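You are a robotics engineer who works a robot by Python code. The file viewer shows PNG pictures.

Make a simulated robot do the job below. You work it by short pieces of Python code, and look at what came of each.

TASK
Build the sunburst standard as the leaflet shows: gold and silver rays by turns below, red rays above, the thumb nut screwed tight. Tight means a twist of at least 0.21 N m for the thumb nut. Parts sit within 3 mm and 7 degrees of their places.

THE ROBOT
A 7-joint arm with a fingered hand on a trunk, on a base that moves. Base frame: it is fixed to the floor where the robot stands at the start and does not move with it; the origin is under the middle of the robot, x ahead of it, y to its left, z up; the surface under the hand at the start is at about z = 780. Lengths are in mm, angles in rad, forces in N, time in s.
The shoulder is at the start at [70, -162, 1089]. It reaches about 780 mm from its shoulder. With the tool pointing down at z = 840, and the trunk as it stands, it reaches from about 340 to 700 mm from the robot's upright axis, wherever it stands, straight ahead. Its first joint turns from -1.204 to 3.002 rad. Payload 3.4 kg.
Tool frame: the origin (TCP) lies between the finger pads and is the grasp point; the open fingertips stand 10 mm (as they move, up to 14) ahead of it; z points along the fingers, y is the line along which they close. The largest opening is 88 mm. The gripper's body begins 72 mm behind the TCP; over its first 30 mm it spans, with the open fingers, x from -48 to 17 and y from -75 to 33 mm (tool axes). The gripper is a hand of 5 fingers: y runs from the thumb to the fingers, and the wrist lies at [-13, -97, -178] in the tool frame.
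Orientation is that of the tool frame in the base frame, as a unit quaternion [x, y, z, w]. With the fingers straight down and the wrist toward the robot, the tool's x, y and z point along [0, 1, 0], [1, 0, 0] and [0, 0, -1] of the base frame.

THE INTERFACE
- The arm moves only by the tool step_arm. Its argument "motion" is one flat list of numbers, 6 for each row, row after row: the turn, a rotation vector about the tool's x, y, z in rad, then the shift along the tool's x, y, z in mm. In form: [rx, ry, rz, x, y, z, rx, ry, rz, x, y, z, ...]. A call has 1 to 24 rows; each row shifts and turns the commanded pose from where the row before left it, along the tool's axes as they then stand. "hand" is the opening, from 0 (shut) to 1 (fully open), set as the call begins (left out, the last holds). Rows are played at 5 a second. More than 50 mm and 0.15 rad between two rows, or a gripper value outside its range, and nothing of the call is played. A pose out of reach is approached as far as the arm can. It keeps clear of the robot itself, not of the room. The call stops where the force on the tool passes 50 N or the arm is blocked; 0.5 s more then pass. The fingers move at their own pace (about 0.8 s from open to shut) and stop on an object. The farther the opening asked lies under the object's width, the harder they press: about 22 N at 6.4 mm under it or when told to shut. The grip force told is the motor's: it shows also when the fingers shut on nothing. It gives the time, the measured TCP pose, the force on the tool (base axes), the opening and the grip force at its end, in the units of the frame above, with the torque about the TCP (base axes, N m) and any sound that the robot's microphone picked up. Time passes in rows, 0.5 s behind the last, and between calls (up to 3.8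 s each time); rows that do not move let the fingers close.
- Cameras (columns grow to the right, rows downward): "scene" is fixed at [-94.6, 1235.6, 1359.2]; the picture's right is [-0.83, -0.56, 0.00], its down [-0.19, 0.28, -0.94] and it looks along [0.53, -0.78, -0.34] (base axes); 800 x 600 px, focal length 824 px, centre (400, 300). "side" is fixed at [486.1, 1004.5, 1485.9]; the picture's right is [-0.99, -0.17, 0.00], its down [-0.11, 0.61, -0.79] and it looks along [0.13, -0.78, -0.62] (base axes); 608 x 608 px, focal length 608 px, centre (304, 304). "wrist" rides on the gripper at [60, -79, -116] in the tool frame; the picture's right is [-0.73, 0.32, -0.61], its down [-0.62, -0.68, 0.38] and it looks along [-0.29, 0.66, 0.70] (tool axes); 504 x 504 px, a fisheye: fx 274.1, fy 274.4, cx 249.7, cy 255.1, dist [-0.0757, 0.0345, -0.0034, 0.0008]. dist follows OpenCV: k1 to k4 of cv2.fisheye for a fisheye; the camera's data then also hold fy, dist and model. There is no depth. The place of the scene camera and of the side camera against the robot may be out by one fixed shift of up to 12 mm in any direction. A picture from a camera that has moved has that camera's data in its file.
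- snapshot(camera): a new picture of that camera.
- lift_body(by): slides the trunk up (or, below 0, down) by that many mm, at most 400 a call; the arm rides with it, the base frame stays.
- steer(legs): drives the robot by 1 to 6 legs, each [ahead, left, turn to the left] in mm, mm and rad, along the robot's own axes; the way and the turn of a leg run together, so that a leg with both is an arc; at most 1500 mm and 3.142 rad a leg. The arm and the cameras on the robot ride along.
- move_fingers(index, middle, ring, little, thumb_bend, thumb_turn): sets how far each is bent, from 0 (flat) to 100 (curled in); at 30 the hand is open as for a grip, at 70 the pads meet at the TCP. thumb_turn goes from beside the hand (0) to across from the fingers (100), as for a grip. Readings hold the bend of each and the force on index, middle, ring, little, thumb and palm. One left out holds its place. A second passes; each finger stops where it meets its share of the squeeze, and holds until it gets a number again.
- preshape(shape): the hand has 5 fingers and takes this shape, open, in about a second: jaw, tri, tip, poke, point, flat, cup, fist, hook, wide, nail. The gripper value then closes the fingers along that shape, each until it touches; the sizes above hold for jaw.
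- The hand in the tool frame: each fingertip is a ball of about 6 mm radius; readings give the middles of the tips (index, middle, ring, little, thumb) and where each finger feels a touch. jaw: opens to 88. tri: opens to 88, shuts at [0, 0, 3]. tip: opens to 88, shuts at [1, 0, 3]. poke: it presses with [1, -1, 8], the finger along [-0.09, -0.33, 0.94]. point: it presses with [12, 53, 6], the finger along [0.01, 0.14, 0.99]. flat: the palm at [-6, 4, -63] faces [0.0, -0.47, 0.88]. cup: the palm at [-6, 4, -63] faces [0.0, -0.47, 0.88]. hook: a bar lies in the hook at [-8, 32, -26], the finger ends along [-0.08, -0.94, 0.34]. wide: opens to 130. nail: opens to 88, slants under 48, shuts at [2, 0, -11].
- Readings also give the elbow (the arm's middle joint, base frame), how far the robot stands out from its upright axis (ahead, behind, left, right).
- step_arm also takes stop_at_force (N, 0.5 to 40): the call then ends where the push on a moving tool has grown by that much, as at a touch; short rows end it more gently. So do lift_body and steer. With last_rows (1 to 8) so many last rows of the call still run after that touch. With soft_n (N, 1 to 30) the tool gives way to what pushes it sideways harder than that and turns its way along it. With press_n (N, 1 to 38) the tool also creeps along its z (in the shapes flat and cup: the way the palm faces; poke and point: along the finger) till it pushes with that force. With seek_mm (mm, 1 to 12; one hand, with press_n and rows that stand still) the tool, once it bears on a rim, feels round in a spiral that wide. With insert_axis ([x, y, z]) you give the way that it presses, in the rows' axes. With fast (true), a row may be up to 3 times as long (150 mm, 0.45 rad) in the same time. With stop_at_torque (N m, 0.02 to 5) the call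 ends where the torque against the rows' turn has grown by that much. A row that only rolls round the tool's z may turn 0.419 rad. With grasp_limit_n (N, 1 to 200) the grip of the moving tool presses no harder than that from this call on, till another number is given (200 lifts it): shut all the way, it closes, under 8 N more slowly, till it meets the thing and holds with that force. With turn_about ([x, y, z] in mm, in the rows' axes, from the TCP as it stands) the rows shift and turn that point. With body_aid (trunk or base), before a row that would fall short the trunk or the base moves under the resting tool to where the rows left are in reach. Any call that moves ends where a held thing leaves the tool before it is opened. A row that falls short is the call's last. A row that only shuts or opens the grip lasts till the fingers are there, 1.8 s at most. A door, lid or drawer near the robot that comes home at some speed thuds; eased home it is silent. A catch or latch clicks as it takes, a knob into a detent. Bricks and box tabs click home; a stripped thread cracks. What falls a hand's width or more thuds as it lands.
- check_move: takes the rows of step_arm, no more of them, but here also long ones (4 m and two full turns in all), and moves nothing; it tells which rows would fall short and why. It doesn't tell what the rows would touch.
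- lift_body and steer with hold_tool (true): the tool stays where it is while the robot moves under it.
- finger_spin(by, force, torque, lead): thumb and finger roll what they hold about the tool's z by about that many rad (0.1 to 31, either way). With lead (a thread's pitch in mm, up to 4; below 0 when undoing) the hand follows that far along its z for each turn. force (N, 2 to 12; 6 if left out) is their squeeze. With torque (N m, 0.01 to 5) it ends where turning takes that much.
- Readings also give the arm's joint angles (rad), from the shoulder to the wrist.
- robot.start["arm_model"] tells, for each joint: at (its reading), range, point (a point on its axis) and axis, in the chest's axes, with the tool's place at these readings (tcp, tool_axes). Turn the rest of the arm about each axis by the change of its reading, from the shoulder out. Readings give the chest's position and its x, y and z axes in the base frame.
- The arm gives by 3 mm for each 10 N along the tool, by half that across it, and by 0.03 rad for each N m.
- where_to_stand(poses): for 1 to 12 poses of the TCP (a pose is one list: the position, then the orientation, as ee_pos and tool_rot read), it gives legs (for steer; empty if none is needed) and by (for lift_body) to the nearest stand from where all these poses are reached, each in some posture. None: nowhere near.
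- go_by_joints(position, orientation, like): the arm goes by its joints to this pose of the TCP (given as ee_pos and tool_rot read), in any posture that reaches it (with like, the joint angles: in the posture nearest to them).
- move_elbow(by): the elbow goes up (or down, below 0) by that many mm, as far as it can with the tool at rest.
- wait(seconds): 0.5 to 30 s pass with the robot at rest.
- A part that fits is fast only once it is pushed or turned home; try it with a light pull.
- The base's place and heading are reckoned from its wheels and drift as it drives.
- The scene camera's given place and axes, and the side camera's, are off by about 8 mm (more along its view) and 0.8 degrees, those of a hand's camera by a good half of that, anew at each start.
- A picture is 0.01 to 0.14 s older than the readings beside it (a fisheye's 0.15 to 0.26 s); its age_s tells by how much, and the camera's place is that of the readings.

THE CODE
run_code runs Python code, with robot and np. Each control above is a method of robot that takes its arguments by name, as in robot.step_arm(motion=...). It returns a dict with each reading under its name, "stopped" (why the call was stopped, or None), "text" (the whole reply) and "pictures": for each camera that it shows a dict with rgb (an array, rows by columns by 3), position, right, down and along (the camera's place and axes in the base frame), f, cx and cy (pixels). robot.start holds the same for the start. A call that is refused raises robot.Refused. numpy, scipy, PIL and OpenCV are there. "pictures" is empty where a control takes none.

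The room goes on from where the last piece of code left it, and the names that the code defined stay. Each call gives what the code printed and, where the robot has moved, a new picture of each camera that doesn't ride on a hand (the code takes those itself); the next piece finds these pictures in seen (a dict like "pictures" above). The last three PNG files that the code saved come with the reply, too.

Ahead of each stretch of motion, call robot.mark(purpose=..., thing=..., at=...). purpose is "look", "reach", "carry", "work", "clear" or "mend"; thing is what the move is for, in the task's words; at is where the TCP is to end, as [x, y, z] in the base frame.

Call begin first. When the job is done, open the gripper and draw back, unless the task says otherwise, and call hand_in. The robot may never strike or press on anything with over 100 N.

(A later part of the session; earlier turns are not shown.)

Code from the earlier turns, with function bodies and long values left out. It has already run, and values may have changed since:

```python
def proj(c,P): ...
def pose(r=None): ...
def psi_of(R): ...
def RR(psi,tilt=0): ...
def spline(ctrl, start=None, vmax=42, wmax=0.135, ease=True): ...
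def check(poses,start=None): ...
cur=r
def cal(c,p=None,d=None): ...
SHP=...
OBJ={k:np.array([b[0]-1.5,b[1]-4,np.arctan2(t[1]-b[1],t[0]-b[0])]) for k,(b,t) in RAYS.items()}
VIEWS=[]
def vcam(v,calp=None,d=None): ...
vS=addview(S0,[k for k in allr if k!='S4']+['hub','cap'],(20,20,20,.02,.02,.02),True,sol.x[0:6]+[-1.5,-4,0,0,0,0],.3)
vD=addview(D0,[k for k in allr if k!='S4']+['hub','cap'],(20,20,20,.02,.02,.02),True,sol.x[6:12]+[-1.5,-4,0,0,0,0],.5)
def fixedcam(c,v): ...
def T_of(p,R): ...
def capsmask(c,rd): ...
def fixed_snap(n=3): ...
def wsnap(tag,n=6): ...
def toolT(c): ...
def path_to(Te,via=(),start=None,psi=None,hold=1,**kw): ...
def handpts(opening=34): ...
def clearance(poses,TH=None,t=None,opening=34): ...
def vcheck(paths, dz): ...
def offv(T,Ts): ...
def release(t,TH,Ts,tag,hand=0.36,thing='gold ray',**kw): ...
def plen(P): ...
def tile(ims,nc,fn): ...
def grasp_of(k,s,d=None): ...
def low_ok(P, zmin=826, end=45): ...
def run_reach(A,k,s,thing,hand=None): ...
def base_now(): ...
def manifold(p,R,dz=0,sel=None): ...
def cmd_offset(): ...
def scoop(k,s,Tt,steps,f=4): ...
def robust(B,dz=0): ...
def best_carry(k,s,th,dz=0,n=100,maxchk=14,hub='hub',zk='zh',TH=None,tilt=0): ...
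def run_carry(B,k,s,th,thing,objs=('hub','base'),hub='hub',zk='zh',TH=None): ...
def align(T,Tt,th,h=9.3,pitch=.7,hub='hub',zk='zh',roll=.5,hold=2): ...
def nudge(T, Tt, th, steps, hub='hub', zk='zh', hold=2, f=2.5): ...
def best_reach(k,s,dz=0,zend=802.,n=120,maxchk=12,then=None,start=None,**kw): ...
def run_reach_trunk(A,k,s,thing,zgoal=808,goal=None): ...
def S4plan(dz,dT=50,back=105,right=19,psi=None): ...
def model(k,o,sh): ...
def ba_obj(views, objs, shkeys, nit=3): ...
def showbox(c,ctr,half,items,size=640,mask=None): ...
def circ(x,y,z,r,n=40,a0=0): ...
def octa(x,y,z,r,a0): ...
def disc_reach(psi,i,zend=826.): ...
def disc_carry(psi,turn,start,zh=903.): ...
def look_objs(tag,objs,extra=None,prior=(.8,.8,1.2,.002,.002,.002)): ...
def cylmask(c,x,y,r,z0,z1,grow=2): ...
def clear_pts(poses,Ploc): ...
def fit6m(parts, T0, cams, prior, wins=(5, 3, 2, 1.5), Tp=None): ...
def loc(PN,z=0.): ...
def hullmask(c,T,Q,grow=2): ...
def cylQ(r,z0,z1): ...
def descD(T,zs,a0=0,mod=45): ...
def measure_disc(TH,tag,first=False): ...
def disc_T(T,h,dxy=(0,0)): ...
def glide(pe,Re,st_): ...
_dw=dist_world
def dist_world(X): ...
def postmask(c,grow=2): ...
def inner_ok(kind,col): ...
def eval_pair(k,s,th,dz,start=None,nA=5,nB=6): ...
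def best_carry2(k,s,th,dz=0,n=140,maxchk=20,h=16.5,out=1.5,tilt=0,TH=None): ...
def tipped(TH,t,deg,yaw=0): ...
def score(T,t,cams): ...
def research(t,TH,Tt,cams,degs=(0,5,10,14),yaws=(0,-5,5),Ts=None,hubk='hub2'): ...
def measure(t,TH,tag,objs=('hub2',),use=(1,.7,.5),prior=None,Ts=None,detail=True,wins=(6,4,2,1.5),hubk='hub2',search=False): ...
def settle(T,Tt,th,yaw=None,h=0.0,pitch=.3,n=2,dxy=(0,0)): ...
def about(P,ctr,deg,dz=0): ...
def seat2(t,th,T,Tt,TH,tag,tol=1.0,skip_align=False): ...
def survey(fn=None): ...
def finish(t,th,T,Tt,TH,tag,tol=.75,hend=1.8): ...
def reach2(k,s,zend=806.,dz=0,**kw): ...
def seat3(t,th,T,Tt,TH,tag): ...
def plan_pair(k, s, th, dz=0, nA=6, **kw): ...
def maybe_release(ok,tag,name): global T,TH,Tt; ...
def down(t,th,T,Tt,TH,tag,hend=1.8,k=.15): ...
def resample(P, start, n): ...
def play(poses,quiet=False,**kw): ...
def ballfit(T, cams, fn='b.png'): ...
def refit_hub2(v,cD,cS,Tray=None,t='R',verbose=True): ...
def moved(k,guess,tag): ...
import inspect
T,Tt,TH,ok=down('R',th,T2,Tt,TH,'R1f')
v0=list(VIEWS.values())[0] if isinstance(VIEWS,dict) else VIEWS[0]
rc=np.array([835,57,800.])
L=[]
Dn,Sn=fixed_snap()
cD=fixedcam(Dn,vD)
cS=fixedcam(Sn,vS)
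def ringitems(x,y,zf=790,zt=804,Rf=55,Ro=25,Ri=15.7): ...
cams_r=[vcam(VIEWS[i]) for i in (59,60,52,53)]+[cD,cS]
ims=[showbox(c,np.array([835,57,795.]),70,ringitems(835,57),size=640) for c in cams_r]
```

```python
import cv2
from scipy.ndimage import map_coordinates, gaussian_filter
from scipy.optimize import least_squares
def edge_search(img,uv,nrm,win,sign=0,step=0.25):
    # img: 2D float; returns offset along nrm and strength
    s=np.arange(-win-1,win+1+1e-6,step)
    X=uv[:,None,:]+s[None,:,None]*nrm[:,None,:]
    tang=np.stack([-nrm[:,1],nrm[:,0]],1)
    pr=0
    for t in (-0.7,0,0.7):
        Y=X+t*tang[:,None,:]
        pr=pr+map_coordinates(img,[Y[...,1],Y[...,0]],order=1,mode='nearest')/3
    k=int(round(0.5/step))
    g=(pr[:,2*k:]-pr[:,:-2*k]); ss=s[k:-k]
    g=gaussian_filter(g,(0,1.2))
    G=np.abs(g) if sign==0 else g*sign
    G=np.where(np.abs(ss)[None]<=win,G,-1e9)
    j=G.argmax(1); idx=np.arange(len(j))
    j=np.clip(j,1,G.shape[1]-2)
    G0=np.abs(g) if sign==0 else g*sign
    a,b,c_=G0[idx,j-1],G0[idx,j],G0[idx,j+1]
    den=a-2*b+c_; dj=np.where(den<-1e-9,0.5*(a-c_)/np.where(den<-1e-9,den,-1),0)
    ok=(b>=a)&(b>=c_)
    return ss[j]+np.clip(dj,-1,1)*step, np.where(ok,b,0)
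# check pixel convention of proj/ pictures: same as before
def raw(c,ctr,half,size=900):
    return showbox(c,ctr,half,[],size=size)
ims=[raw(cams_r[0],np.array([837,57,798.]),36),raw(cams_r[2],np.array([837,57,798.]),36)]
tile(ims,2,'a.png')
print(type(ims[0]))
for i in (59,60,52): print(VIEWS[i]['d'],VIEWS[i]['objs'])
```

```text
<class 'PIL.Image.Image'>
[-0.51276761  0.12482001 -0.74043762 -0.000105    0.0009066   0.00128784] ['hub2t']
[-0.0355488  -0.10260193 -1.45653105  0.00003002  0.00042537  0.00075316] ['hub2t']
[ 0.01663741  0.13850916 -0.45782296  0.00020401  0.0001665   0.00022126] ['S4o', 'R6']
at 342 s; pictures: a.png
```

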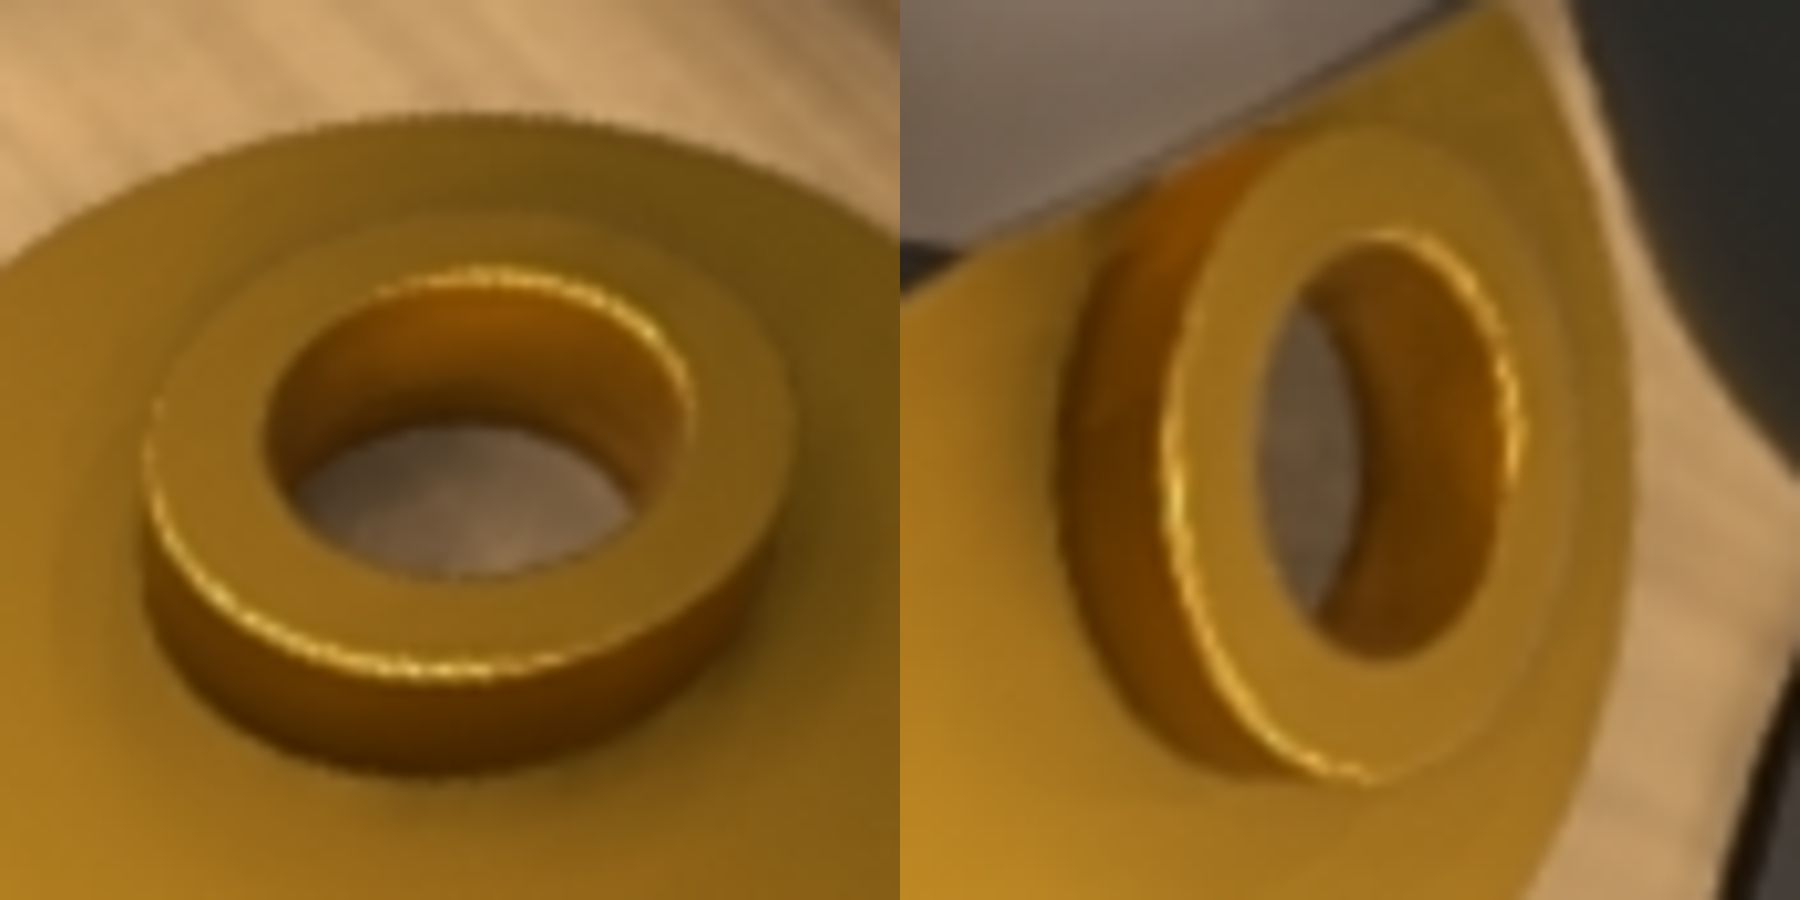

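```python
from scipy.spatial.transform import Rotation as Rot
def chan(c,ch):
    key='_ch'+ch
    if key not in c:
        I=c['rgb'].astype(float)
        if ch=='L': x=np.log(I.sum(2)/3+12)*60
        elif ch=='B': x=(I[...,2]+3)/(I[...,0]+I[...,1]+I[...,2]+12)*400
        elif ch=='Bl': x=np.log(I[...,2]+15)*40
        elif ch=='G': x=np.log(I[...,1]+12)*60
        elif ch=='Rr': x=(I[...,0]-I[...,1])/(I[...,0]+I[...,1]+20)*120
        c[key]=x
    return c[key]
def Tvec(T0,x):
    T=T0.copy(); T[:3,3]=T0[:3,3]+x[:3]; T[:3,:3]=Rot.from_rotvec([x[3],x[4],0]).as_matrix()@T0[:3,:3]; return T
def rev_pts(T,r,z,ang):
    P=np.stack([r*np.cos(ang),r*np.sin(ang),np.full(len(ang),z)],1)
    return P@T[:3,:3].T+T[:3,3]
def rev_detect(T,sh,edges,c,mask,win,n=72,minS=3.0):
    out=[]
    ang=np.arange(n)*2*np.pi/n
    dl=T[:3,:3].T@(c['position']-T[:3,3]); ac=np.arctan2(dl[1],dl[0])
    for e in edges:
        rk,zk,side,half,ch,sg=e[:6]; w=e[6] if len(e)>6 else 1.
        r=sh[rk]; z=sh[zk]
        a0=ac if side=='near' else ac+np.pi
        a=ang[np.abs((ang-a0+np.pi)%(2*np.pi)-np.pi)<=np.radians(half)]
        if len(a)==0: continue
        uv=proj(c,rev_pts(T,r,z,a)); t=proj(c,rev_pts(T,r,z,a+0.01))-uv; o=proj(c,rev_pts(T,r+0.2,z,a))-uv
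        nr=np.stack([t[:,1],-t[:,0]],1); nr/=np.linalg.norm(nr,axis=1)[:,None]; nr*=np.sign((nr*o).sum(1))[:,None]
        Hh,Ww=c['rgb'].shape[:2]
        ok=(uv[:,0]>4)&(uv[:,0]<Ww-5)&(uv[:,1]>4)&(uv[:,1]<Hh-5)
        if 'dist' in c: ok&=np.hypot(uv[:,0]-c['cx'],uv[:,1]-c['cy'])<262
        if mask is not None:
            ii=np.clip(np.round(uv).astype(int),0,[Ww-1,Hh-1]); ok&=~(mask[ii[:,1],ii[:,0]]>0)
        if ok.sum()==0: continue
        a,uv,nr=a[ok],uv[ok],nr[ok]
        s,g=edge_search(chan(c,ch),uv,nr,win,sg)
        k=g>minS
        if k.sum(): out.append((rk,zk,a[k],uv[k]+s[k,None]*nr[k],nr[k],w))
    return out
def rev_fit(T0,sh,edges,cams,prior,free=(),wins=(5,3,2,1.5),Tp=None,fs=0.4,quiet=False,shp=1.5):
    # cams: list of (c,mask,weight)
    T=T0.copy(); sh=dict(sh); sh0=dict(sh); Tp=T0 if Tp is None else Tp
    x=np.concatenate([T0[:3,3]-Tp[:3,3],Rot.from_matrix(T0[:3,:3]@Tp[:3,:3].T).as_rotvec()[:2],np.zeros(len(free))])
    pr=np.array(list(prior)+[shp]*len(free),float)
    for win in wins:
        M=[rev_detect(T,sh,edges,c,m,win if 'dist' in c else max(1.2,win*0.6)) for c,m,w in cams]
        def res(x,parts=False):
            T_=Tvec(Tp,x); s_=dict(sh0)
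            for i,k in enumerate(free): s_[k]=sh0[k]+x[5+i]
            R_=[]
            for (c,m,w),Mi in zip(cams,M):
                rr=[((proj(c,rev_pts(T_,s_[rk],s_[zk],a))-uv)*nr).sum(1)*we for rk,zk,a,uv,nr,we in Mi]
                rr=np.concatenate(rr) if rr else np.zeros(0)
                R_.append(rr if parts else rr*w)
            if parts: return R_
            r_=np.concatenate(R_); r_=np.sign(r_)*fs*np.sqrt(np.log1p((r_/fs)**2))
            return np.concatenate([r_,x/pr*0.4])
        o=least_squares(res,x,x_scale=pr); x=o.x
        T=Tvec(Tp,x)
        for i,k in enumerate(free): sh[k]=sh0[k]+x[5+i]
    sd=np.sqrt(np.diag(np.linalg.inv(o.jac.T@o.jac)))*0.4
    if not quiet:
        print('  pos',T[:3,3].round(2),'tilt',np.degrees([T[0,2],T[1,2]]).round(2),'sd',sd[:3].round(2),{k:round(sh[k],2) for k in free},[(len(r),round(float(np.median(np.abs(r))),2) if len(r) else None) for r in res(x,True)])
    return T,sh,M
RSH=dict(Rf=55.,Ro=26.,Ri=16.5,z0=0.,zf=4.,zt=15.)
RED=[('Rf','zf','far',85,'B',+1),('Rf','z0','near',70,'B',+1,0.7),('Ro','zf','near',65,'L',+1),('Ro','zt','near',65,'L',-1,0.5),('Ri','zt','far',110,'L',+1,0.6),('Ri','zt','near',45,'B',-1),('Ri','z0','far',40,'B',-1)]
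def revitems(T,sh,prs,n=48):
    cols=[(0,255,0),(0,255,255),(255,0,0),(0,0,255),(255,0,255),(255,255,255),(255,255,0)]
    return [(rev_pts(T,sh[r],sh[z],np.arange(n)*2*np.pi/n),cols[i%7]) for i,(r,z) in enumerate(prs)]
RPR=[('Rf','zf'),('Rf','z0'),('Ro','zt'),('Ro','zf'),('Ri','zt'),('Ri','z0')]
Tr=T_of(np.array([837,57,786.3]),np.eye(3))
m52=np.zeros((504,504),np.uint8)
for nm,cc in [('59',[(cams_r[0],None,1)]),('60',[(cams_r[1],None,1)]),('52',[(cams_r[2],None,1)]),('S',[(cS,None,1)])]:
    print(nm); T_,sh_,M=rev_fit(Tr,RSH,RED,cc,(4,4,0.01,1e-4,1e-4),free=('Rf','Ro','Ri','zf','zt'),wins=(5,4,3,2,1.5))
Tr,RSH,M=rev_fit(Tr,RSH,RED,[(cams_r[0],None,1),(cams_r[1],None,1),(cams_r[2],None,1),(cS,None,1)],(4,4,0.01,1e-4,1e-4),free=('Rf','Ro','Ri','zf','zt'),wins=(5,4,3,2,1.5))
tile([showbox(c,Tr[:3,3]+[0,0,8],62,revitems(Tr,RSH,RPR),size=900) for c in (cams_r[0],cams_r[2])],2,'a.png')
```

```text
59
  pos [837.99  57.35 786.3 ] tilt [ 0. -0.] sd [0.12 0.11 0.01] {'Rf': np.float64(55.87), 'Ro': np.float64(26.81), 'Ri': np.float64(16.83), 'zf': np.float64(4.08), 'zt': np.float64(14.95)} [(177, 0.14)]
60
  pos [836.81  56.   786.3 ] tilt [ 0. -0.] sd [0.12 0.11 0.01] {'Rf': np.float64(55.4), 'Ro': np.float64(26.53), 'Ri': np.float64(16.78), 'zf': np.float64(4.08), 'zt': np.float64(14.79)} [(173, 0.13)]
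52
  pos [837.39  57.82 786.3 ] tilt [-0.  0.] sd [0.09 0.15 0.01] {'Rf': np.float64(55.23), 'Ro': np.float64(26.32), 'Ri': np.float64(17.12), 'zf': np.float64(4.25), 'zt': np.float64(14.54)} [(171, 0.09)]
S
  pos [840.6  54.6 786.3] tilt [-0.  0.] sd [0.43 0.54 0.01] {'Rf': np.float64(55.47), 'Ro': np.float64(26.7), 'Ri': np.float64(21.48), 'zf': np.float64(4.31), 'zt': np.float64(12.68)} [(175, 0.18)]
  pos [837.68  57.18 786.3 ] tilt [ 0. -0.] sd [0.06 0.05 0.01] {'Rf': np.float64(55.77), 'Ro': np.float64(26.53), 'Ri': np.float64(17.05), 'zf': np.float64(3.77), 'zt': np.float64(14.14)} [(171, 0.28), (167, 0.51), (169, 0.17), (149, 0.6)]
at 342 s; pictures: a.png
```

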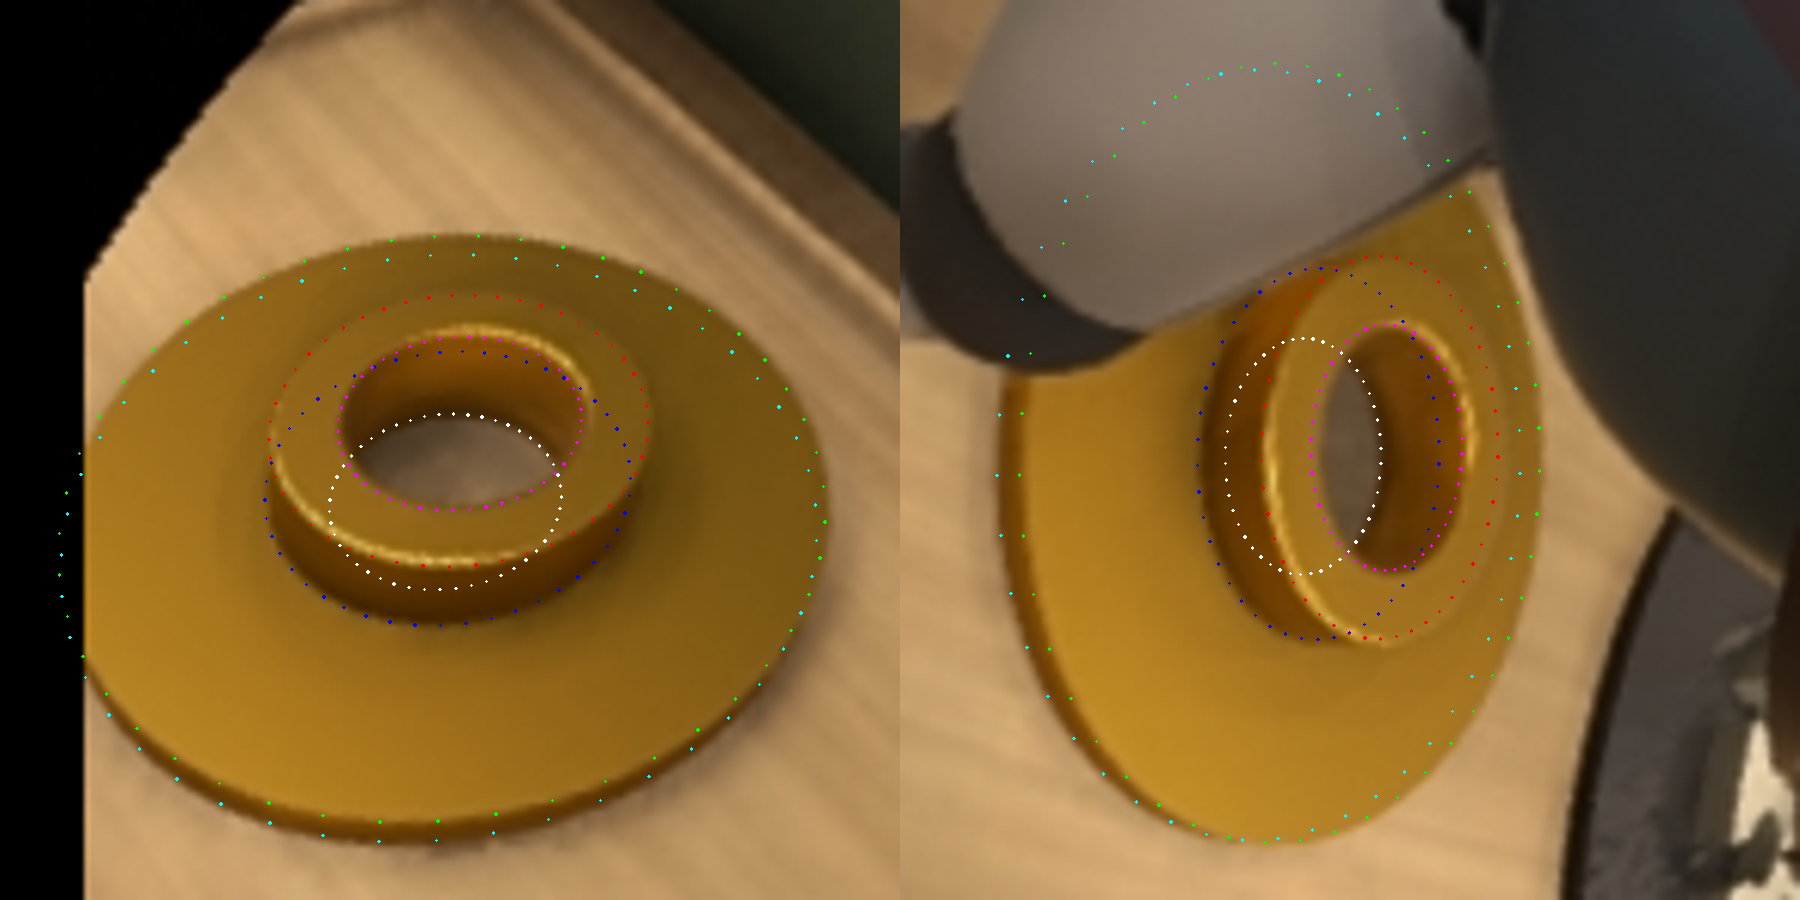

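```python
RSH=dict(Rf=55.4,Ro=26.4,Ri=16.9,z0=0.,zf=4.1,zt=14.8)
Tr=T_of(np.array([837.5,57.2,786.3]),np.eye(3))
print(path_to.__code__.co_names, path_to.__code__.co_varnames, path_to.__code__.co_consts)
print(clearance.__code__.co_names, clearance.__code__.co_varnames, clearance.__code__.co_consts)
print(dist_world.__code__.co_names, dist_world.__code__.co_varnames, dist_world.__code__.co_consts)
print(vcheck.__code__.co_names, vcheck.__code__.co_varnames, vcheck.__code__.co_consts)
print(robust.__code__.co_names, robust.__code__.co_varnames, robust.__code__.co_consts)
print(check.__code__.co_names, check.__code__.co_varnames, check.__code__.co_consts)
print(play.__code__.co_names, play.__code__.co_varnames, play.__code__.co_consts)
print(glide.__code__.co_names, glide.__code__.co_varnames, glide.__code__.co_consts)
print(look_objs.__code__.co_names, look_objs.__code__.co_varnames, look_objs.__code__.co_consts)
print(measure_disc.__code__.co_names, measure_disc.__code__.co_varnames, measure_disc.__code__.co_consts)
print(pose())
```

```text
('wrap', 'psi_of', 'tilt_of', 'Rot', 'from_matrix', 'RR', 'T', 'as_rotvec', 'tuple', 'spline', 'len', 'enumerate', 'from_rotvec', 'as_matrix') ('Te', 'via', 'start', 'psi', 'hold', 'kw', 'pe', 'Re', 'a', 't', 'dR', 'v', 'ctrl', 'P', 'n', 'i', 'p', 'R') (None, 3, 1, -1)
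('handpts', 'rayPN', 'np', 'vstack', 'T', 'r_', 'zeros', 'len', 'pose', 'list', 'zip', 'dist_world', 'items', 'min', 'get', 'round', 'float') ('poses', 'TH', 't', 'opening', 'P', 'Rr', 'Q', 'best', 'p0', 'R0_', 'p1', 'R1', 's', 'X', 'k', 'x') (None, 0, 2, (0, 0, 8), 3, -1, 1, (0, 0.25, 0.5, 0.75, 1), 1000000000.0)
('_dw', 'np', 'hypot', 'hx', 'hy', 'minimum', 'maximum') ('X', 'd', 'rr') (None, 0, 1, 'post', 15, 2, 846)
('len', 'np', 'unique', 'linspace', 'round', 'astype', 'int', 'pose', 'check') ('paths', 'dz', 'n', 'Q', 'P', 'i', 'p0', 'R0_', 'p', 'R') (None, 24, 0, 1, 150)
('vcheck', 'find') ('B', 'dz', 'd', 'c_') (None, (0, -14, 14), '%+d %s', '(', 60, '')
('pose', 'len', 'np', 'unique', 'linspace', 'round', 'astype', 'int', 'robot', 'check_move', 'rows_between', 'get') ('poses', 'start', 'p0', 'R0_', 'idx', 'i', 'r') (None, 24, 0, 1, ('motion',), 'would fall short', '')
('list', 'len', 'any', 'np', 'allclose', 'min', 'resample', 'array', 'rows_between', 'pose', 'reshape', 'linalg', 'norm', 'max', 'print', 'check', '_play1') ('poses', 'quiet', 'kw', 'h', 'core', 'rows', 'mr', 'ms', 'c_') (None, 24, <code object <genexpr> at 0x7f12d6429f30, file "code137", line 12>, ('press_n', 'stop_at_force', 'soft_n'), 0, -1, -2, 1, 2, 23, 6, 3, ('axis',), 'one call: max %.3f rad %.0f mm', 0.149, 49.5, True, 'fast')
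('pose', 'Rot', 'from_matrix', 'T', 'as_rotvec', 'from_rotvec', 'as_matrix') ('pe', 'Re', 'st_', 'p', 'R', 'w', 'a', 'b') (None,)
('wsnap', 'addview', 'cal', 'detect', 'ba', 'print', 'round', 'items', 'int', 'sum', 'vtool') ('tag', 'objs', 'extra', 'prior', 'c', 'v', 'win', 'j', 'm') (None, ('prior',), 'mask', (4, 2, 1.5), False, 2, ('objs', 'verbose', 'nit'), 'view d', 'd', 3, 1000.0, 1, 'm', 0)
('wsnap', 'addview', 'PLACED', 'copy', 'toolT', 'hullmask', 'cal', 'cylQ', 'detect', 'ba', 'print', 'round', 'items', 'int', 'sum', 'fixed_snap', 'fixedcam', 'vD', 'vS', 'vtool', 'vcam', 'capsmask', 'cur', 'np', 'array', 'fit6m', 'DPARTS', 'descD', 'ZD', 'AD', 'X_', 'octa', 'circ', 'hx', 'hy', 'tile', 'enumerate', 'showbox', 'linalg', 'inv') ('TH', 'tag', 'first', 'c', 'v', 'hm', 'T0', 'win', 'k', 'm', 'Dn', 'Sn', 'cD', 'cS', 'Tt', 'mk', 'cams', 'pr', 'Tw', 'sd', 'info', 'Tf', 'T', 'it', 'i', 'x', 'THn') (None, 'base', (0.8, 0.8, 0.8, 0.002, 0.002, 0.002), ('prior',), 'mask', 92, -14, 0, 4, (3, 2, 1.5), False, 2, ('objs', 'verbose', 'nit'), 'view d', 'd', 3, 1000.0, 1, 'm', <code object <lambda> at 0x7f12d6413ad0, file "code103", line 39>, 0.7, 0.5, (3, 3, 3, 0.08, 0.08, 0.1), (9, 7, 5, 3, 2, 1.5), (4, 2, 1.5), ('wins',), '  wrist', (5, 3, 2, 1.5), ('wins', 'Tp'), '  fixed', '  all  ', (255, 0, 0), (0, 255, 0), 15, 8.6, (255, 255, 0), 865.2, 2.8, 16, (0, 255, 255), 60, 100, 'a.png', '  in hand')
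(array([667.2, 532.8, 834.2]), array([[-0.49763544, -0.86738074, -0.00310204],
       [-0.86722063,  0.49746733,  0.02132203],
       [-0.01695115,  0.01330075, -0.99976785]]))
at 342 s; pictures: none, as the robot has not moved
```

```python
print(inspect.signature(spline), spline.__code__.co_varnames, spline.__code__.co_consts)
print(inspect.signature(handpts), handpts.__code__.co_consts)
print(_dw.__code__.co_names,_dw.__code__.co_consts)
p0,R0=pose()
for psi in (-45,-30,-15,0,15,30):
    pe=np.array([837.5,57.2,826.])
    Te=T_of(pe,RR(psi))
    P=path_to(Te,via=[p0+[0,0,10],p0+[0,-5,55],np.array([690,400,905.]),np.array([800,150,880.]),pe+[-3,8,18]],psi=psi)
    print(psi,len(P),plen(P),clearance(P,opening=70),'|',vcheck([P,[(pe-[0,0,25],RR(psi))]],0)[:200])
```

```text
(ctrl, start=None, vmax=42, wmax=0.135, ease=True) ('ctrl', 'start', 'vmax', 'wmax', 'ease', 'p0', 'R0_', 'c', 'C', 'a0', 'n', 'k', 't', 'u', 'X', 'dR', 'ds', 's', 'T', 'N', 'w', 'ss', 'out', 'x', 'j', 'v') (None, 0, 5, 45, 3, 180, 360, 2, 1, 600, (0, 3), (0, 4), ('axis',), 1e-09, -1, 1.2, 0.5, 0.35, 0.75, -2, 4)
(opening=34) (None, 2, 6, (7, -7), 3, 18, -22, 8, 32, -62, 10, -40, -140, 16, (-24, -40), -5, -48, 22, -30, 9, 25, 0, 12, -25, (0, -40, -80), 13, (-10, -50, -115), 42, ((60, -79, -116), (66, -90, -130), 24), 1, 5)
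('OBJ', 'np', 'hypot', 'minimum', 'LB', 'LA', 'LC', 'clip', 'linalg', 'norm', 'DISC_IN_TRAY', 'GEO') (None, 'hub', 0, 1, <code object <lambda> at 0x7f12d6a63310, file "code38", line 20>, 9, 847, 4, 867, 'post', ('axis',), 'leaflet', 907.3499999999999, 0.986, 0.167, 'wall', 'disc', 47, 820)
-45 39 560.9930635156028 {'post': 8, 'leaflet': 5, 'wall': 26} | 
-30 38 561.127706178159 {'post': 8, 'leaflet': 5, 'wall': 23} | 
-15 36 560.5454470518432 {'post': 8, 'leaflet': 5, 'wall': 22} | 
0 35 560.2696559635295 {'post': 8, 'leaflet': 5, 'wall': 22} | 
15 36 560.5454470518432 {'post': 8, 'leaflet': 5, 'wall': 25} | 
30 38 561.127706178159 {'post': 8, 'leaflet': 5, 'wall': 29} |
at 342 s; pictures: scene, side
```

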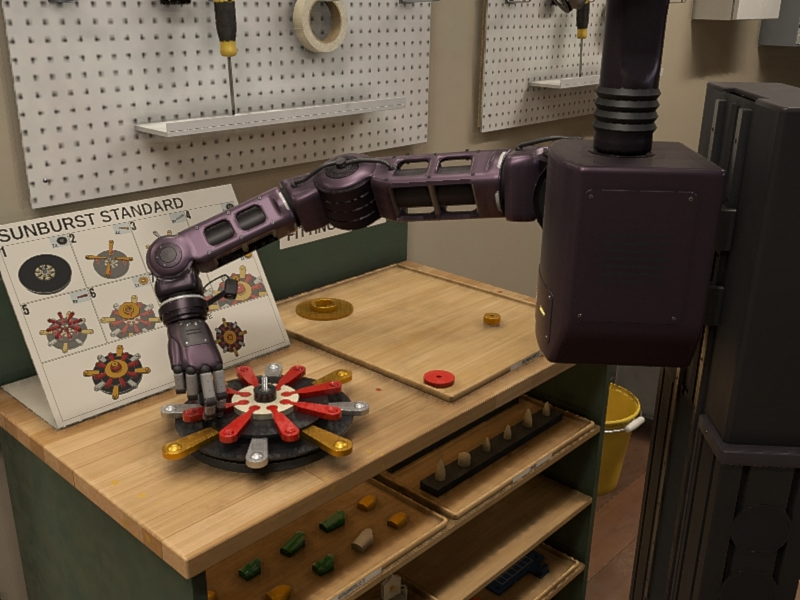

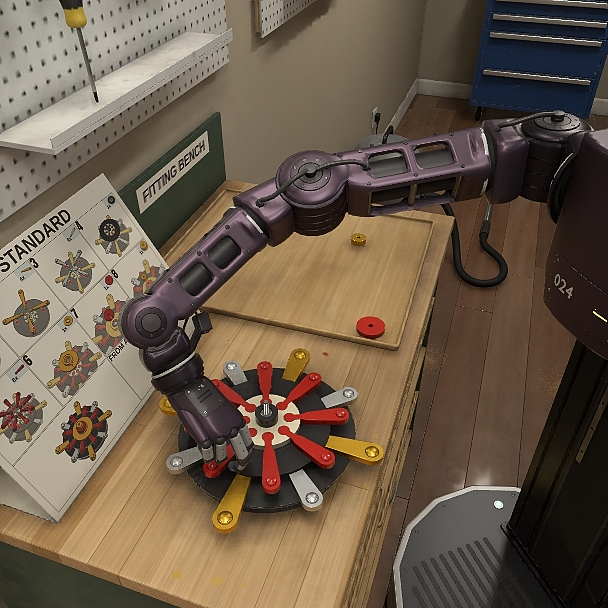

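```python
def prof(P,opening=50,extra=None):
    H=handpts(opening)
    for i,(p,R) in enumerate(P):
        H_=np.asarray(H[0]) if isinstance(H,tuple) else np.asarray(H)
        if isinstance(H,tuple): X=H_@R.T+p; rad=np.asarray(H[1])
        else: X=H_[:,:3]@R.T+p; rad=H_[:,3]
        d=dist_world(X)
        print(i,p.round(0),round(psi_of(R),0),{k:int(np.min(x-rad)) for k,x in d.items()})
pe=np.array([837.5,57.2,826.]);psi=0
P=path_to(T_of(pe,RR(psi)),via=[p0+[0,0,10],p0+[0,-5,55],np.array([690,400,905.]),np.array([800,150,880.]),pe+[-3,8,18]],psi=psi)
prof(P)
```

```text
0 [667. 533. 834.] 146.0 {'post': 56, 'leaflet': 140, 'wall': 201}
1 [667. 533. 835.] 139.0 {'post': 55, 'leaflet': 144, 'wall': 206}
2 [667. 533. 836.] 131.0 {'post': 50, 'leaflet': 147, 'wall': 213}
3 [667. 533. 836.] 124.0 {'post': 44, 'leaflet': 151, 'wall': 221}
4 [667. 533. 837.] 116.0 {'post': 39, 'leaflet': 155, 'wall': 230}
5 [667. 533. 837.] 108.0 {'post': 34, 'leaflet': 159, 'wall': 241}
6 [667. 533. 838.] 101.0 {'post': 29, 'leaflet': 160, 'wall': 252}
7 [667. 533. 839.] 93.0 {'post': 24, 'leaflet': 156, 'wall': 264}
8 [667. 533. 840.] 85.0 {'post': 21, 'leaflet': 153, 'wall': 276}
9 [667. 533. 841.] 78.0 {'post': 18, 'leaflet': 151, 'wall': 281}
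10 [667. 533. 842.] 70.0 {'post': 16, 'leaflet': 149, 'wall': 279}
11 [667. 532. 843.] 63.0 {'post': 16, 'leaflet': 149, 'wall': 277}
12 [667. 532. 844.] 55.0 {'post': 17, 'leaflet': 148, 'wall': 276}
13 [667. 532. 845.] 47.0 {'post': 19, 'leaflet': 149, 'wall': 275}
14 [667. 532. 847.] 40.0 {'post': 22, 'leaflet': 150, 'wall': 276}
15 [667. 532. 849.] 32.0 {'post': 25, 'leaflet': 150, 'wall': 277}
16 [667. 532. 851.] 25.0 {'post': 29, 'leaflet': 148, 'wall': 279}
17 [667. 532. 853.] 17.0 {'post': 33, 'leaflet': 147, 'wall': 281}
18 [667. 531. 856.] 9.0 {'post': 38, 'leaflet': 147, 'wall': 279}
19 [667. 531. 862.] 2.0 {'post': 43, 'leaflet': 148, 'wall': 278}
20 [671. 509. 887.] -0.0 {'post': 36, 'leaflet': 154, 'wall': 271}
21 [678. 470. 896.] -0.0 {'post': 22, 'leaflet': 147, 'wall': 258}
22 [687. 430. 900.] -0.0 {'post': 43, 'leaflet': 134, 'wall': 242}
23 [699. 390. 900.] -0.0 {'post': 79, 'leaflet': 118, 'wall': 223}
24 [713. 351. 899.] -0.0 {'post': 114, 'leaflet': 98, 'wall': 203}
25 [729. 313. 896.] -0.0 {'post': 147, 'leaflet': 78, 'wall': 181}
26 [745. 275. 893.] -0.0 {'post': 169, 'leaflet': 56, 'wall': 159}
27 [761. 238. 888.] -0.0 {'post': 197, 'leaflet': 34, 'wall': 136}
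28 [778. 200. 883.] -0.0 {'post': 227, 'leaflet': 14, 'wall': 114}
29 [794. 163. 877.] -0.0 {'post': 258, 'leaflet': 28, 'wall': 92}
30 [810. 125. 868.] -0.0 {'post': 290, 'leaflet': 60, 'wall': 70}
31 [824.  90. 854.] -0.0 {'post': 318, 'leaflet': 92, 'wall': 49}
32 [834.  66. 837.] -0.0 {'post': 336, 'leaflet': 113, 'wall': 36}
33 [838.  57. 826.] 0.0 {'post': 341, 'leaflet': 112, 'wall': 31}
34 [838.  57. 826.] 0.0 {'post': 341, 'leaflet': 112, 'wall': 31}
at 342 s; pictures: none, as the robot has not moved
```

```python
psi=5
pe=np.array([837.5,57.2,826.])
via=[(667.2,532.8,846,150),(668,526,882,146),(680,455,908,122),(706,320,905,78),(755,175,885,35),(822,76,848,8)]
P=path_to(T_of(pe,RR(psi)),via=via,psi=psi)
prof(P); print(len(P),plen(P)); print(robust(P))
```

```text
0 [667. 531. 855.] 149.0 {'post': 53, 'leaflet': 147, 'wall': 199}
1 [670. 514. 883.] 142.0 {'post': 52, 'leaflet': 159, 'wall': 197}
2 [674. 492. 894.] 135.0 {'post': 42, 'leaflet': 162, 'wall': 195}
3 [678. 469. 901.] 127.0 {'post': 36, 'leaflet': 160, 'wall': 195}
4 [682. 446. 904.] 119.0 {'post': 37, 'leaflet': 158, 'wall': 195}
5 [686. 423. 906.] 112.0 {'post': 45, 'leaflet': 154, 'wall': 197}
6 [691. 399. 907.] 104.0 {'post': 60, 'leaflet': 150, 'wall': 200}
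7 [695. 376. 906.] 96.0 {'post': 78, 'leaflet': 141, 'wall': 203}
8 [701. 352. 905.] 89.0 {'post': 98, 'leaflet': 129, 'wall': 207}
9 [707. 327. 904.] 81.0 {'post': 120, 'leaflet': 116, 'wall': 209}
10 [713. 303. 901.] 73.0 {'post': 144, 'leaflet': 103, 'wall': 195}
11 [721. 278. 899.] 65.0 {'post': 169, 'leaflet': 90, 'wall': 182}
12 [729. 252. 896.] 58.0 {'post': 196, 'leaflet': 76, 'wall': 168}
13 [738. 226. 892.] 50.0 {'post': 226, 'leaflet': 62, 'wall': 154}
14 [749. 200. 887.] 42.0 {'post': 257, 'leaflet': 49, 'wall': 139}
15 [761. 173. 881.] 35.0 {'post': 289, 'leaflet': 34, 'wall': 124}
16 [776. 146. 873.] 27.0 {'post': 301, 'leaflet': 35, 'wall': 107}
17 [794. 118. 864.] 19.0 {'post': 314, 'leaflet': 58, 'wall': 87}
18 [814.  88. 850.] 12.0 {'post': 329, 'leaflet': 89, 'wall': 61}
19 [830.  66. 835.] 7.0 {'post': 341, 'leaflet': 114, 'wall': 40}
20 [838.  57. 826.] 5.0 {'post': 347, 'leaflet': 120, 'wall': 31}
21 [838.  57. 826.] 5.0 {'post': 347, 'leaflet': 120, 'wall': 31}
22 543.8268567730878
at 342 s; pictures: scene, side
```

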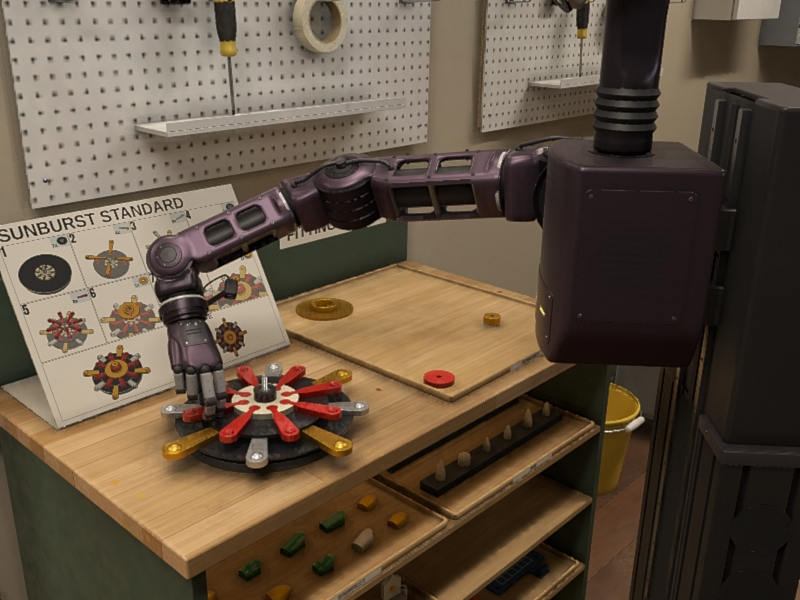

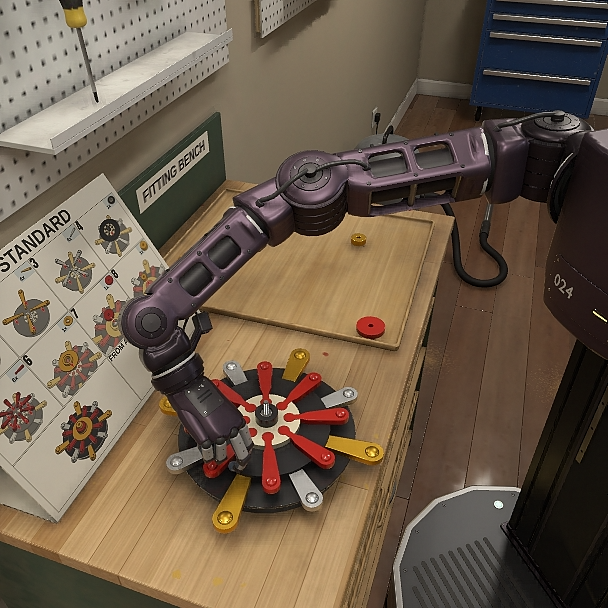

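```python
robot.mark(purpose='reach',thing='gold ring',at=[837.5,57.2,802.0])
r=play([(p0+[0,0,8],R0)]+list(P),hand=0.5)
c=wsnap('atRing'); cw=cal(c)
Dn,Sn=fixed_snap(); cD=fixedcam(Dn,vD); cS=fixedcam(Sn,vS)
Tt=toolT(c); print(Tt[:3,3])
tile([showbox(cc,Tr[:3,3]+[0,0,8],66,revitems(Tr,RSH,RPR),size=640) for cc in (cw,cD,cS)],3,'a.png')
survey('b.png')
```

```text
t 347.7 pos [839.4  59.4 828.5] psi 5.35 err [1.9 2.2 2.5] [-0.16 -0.01  0.35] F [-0.5, 0.0, 0.1] w 43.6 q [ 1.65  1.36 -2.23  1.11  1.74 -0.42  0.19] zc 1136.8 stopped: None
[839.4  59.4 828.5]
hub2 dx -0.30 dy 0.10 yaw 0.18 [210, 179]
pR103 offset along -0.06 across 0.13 height 0.46 yaw 0.88 [(80, 0.15), (68, 0.21)]
pR13 offset along 0.05 across -0.50 height 0.61 yaw 0.16 [(78, 0.1), (59, 0.3)]
pR148 offset along -0.03 across 0.18 height 0.44 yaw 1.19 [(78, 0.11), (62, 0.15)]
pR193 offset along -0.13 across 0.54 height 0.32 yaw -0.71 [(76, 0.12), (65, 0.22)]
pR238 offset along -0.10 across 0.33 height 0.39 yaw -0.14 [(70, 0.12), (59, 0.28)]
pR283 offset along 0.04 across -0.34 height 0.52 yaw -0.30 [(53, 0.09), (45, 0.12)]
pR328 offset along -0.30 across -0.33 height 0.82 yaw 1.73 [(70, 0.14), (39, 0.2)]
pR58 offset along -0.11 across -0.46 height 0.36 yaw -0.00 [(80, 0.13), (63, 0.18)]
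at 348 s; pictures: scene, side, a.png, b.png
```

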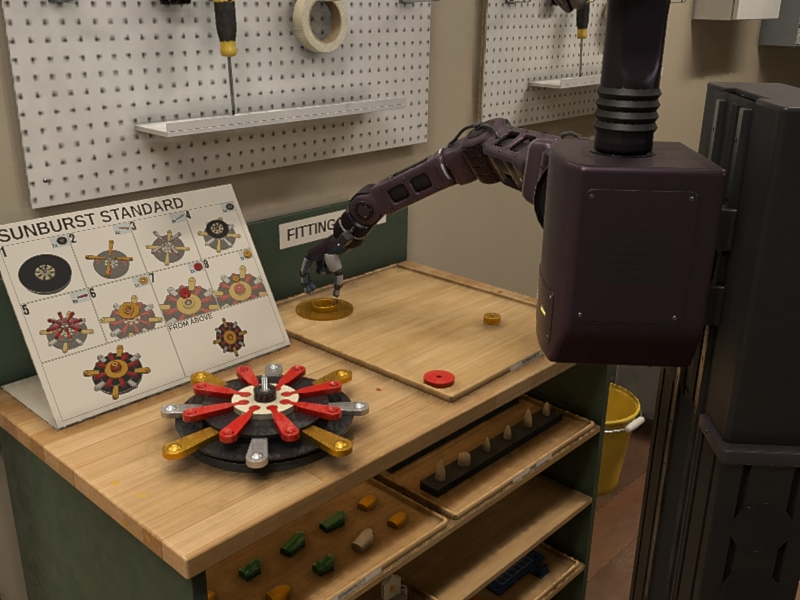

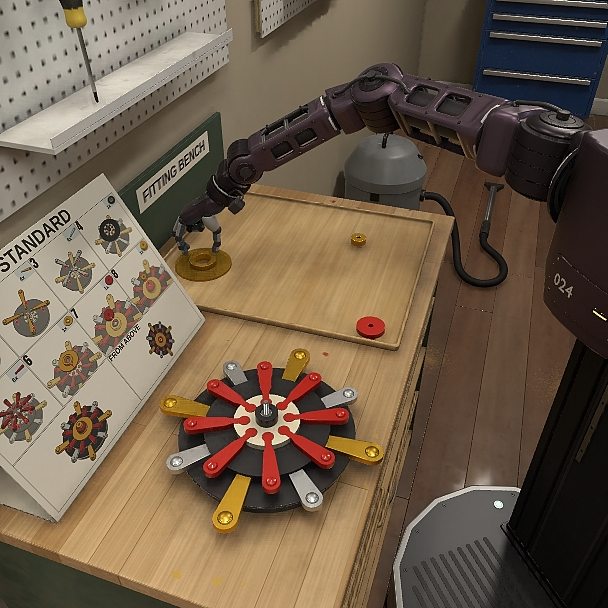

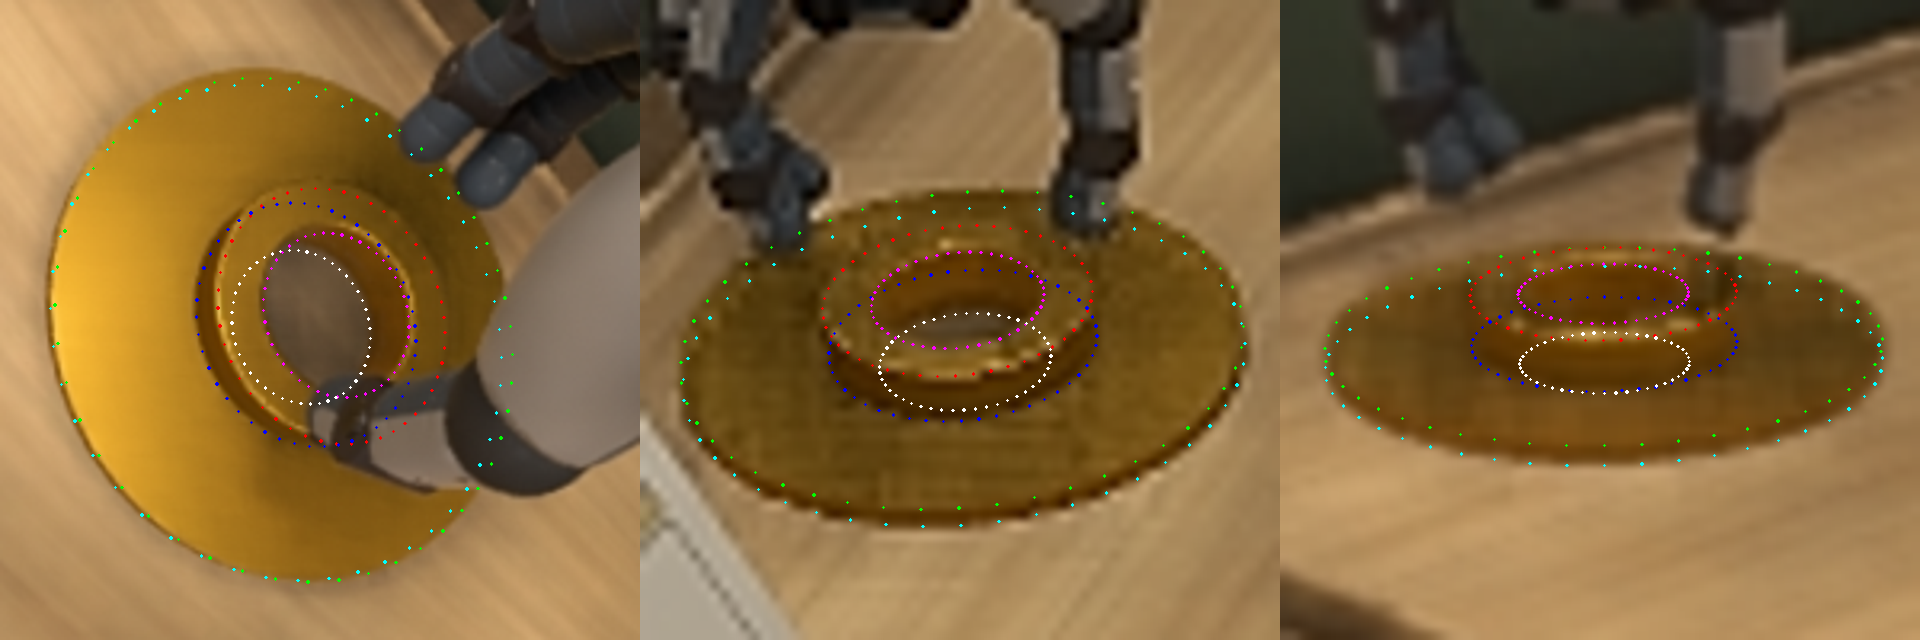

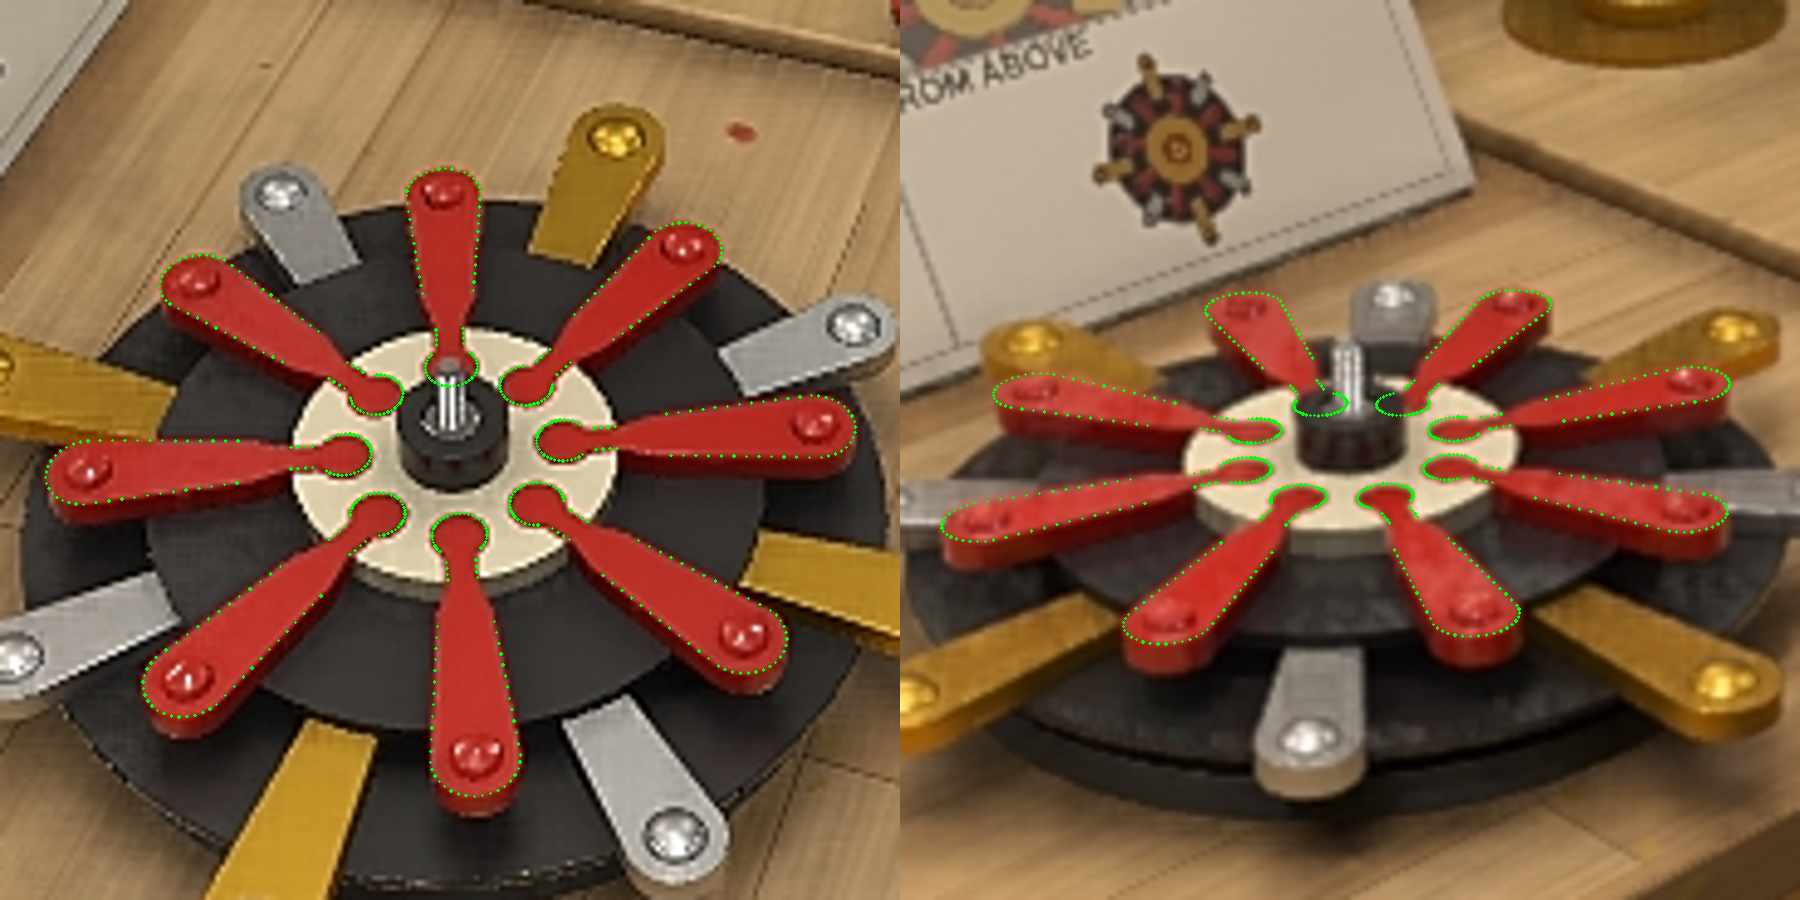

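```python
def wmask(c):
    m=capsmask(c,cur)
    return m
mw=wmask(cw); print(type(mw),mw.shape,mw.dtype,mw.mean())
Trw,shw,M=rev_fit(Tr,RSH,RED,[(cw,mw,1)],(4,4,3,1e-4,1e-4),free=(),wins=(5,4,3,2,1.5))
Trw2,shw,M=rev_fit(Tr,RSH,RED,[(cw,mw,1)],(4,4,0.01,1e-4,1e-4),free=('Rf','Ro','Ri','zf','zt'),wins=(5,4,3,2,1.5))
Trf,_,_=rev_fit(Tr,RSH,RED[:4],[(cD,capsmask(cD,cur),1),(cS,capsmask(cS,cur),1)],(4,4,3,1e-4,1e-4))
print('in tool',(np.linalg.inv(Tt)@Trw)[:3,3])
print(cur['text'])
tile([showbox(cw,Tr[:3,3]+[0,0,8],66,revitems(Trw,RSH,RPR),size=900,mask=mw)],1,'a.png')
```

```text
<class 'numpy.ndarray'> (504, 504) bool 0.3176689657344419
  pos [837.24  59.22 788.95] tilt [0. 0.] sd [0.1  0.07 0.18] {} [(147, 0.18)]
  pos [838.82  58.18 786.3 ] tilt [0. 0.] sd [0.09 0.07 0.01] {'Rf': np.float64(56.56), 'Ro': np.float64(27.06), 'Ri': np.float64(16.95), 'zf': np.float64(3.88), 'zt': np.float64(14.71)} [(147, 0.13)]
  pos [838.41  57.16 787.62] tilt [-0.  0.] sd [0.3  0.47 0.28] {} [(105, 0.12), (111, 0.15)]
in tool [ 0.14487316 -2.17435345 39.55112459]
time: 347.7
ee_pos: [839.4, 59.4, 828.5]
tool_rot: [0.673, 0.739, -0.001, 0.001]
contact_force: [-0.5, 0.0, 0.1]
moment: [-0.01, -0.02, 0.01]
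width: 43.6
finger_force: 0.0
shape: tri
bend: [50.0, 50.0, 95.0, 97.0, 51.0, 100.0]
finger forces: [0.0, 0.0, 0.0, 0.1, 0.0, 0.0]
fingertips: [[8.1, 27.8, 3.9], [-8.1, 28.1, 3.0], [-21.0, -5.8, -46.0], [-30.1, -5.3, -52.0], [-0.7, -29.3, 2.3]]
joint angles: [1.648, 1.356, -2.231, 1.108, 1.735, -0.419, 0.192]
elbow: [507.5, 27.3, 1128.4]
joints allow a turn about the tool's z of: [0.0, 0.0]
trunk travel left (down, up): [-625.0, 315.0]
robot x, y, heading: [146.9, 346.0, 0.513]
stands out: [515.0, 261.0, 261.0, 647.0]
chest position: [147.4, 345.9, 1136.8]
chest axes: [[0.8714, 0.4905, -0.0003], [-0.4905, 0.8714, 0.0027], [0.0016, -0.0022, 1.0]]
at 348 s; pictures: a.png
```

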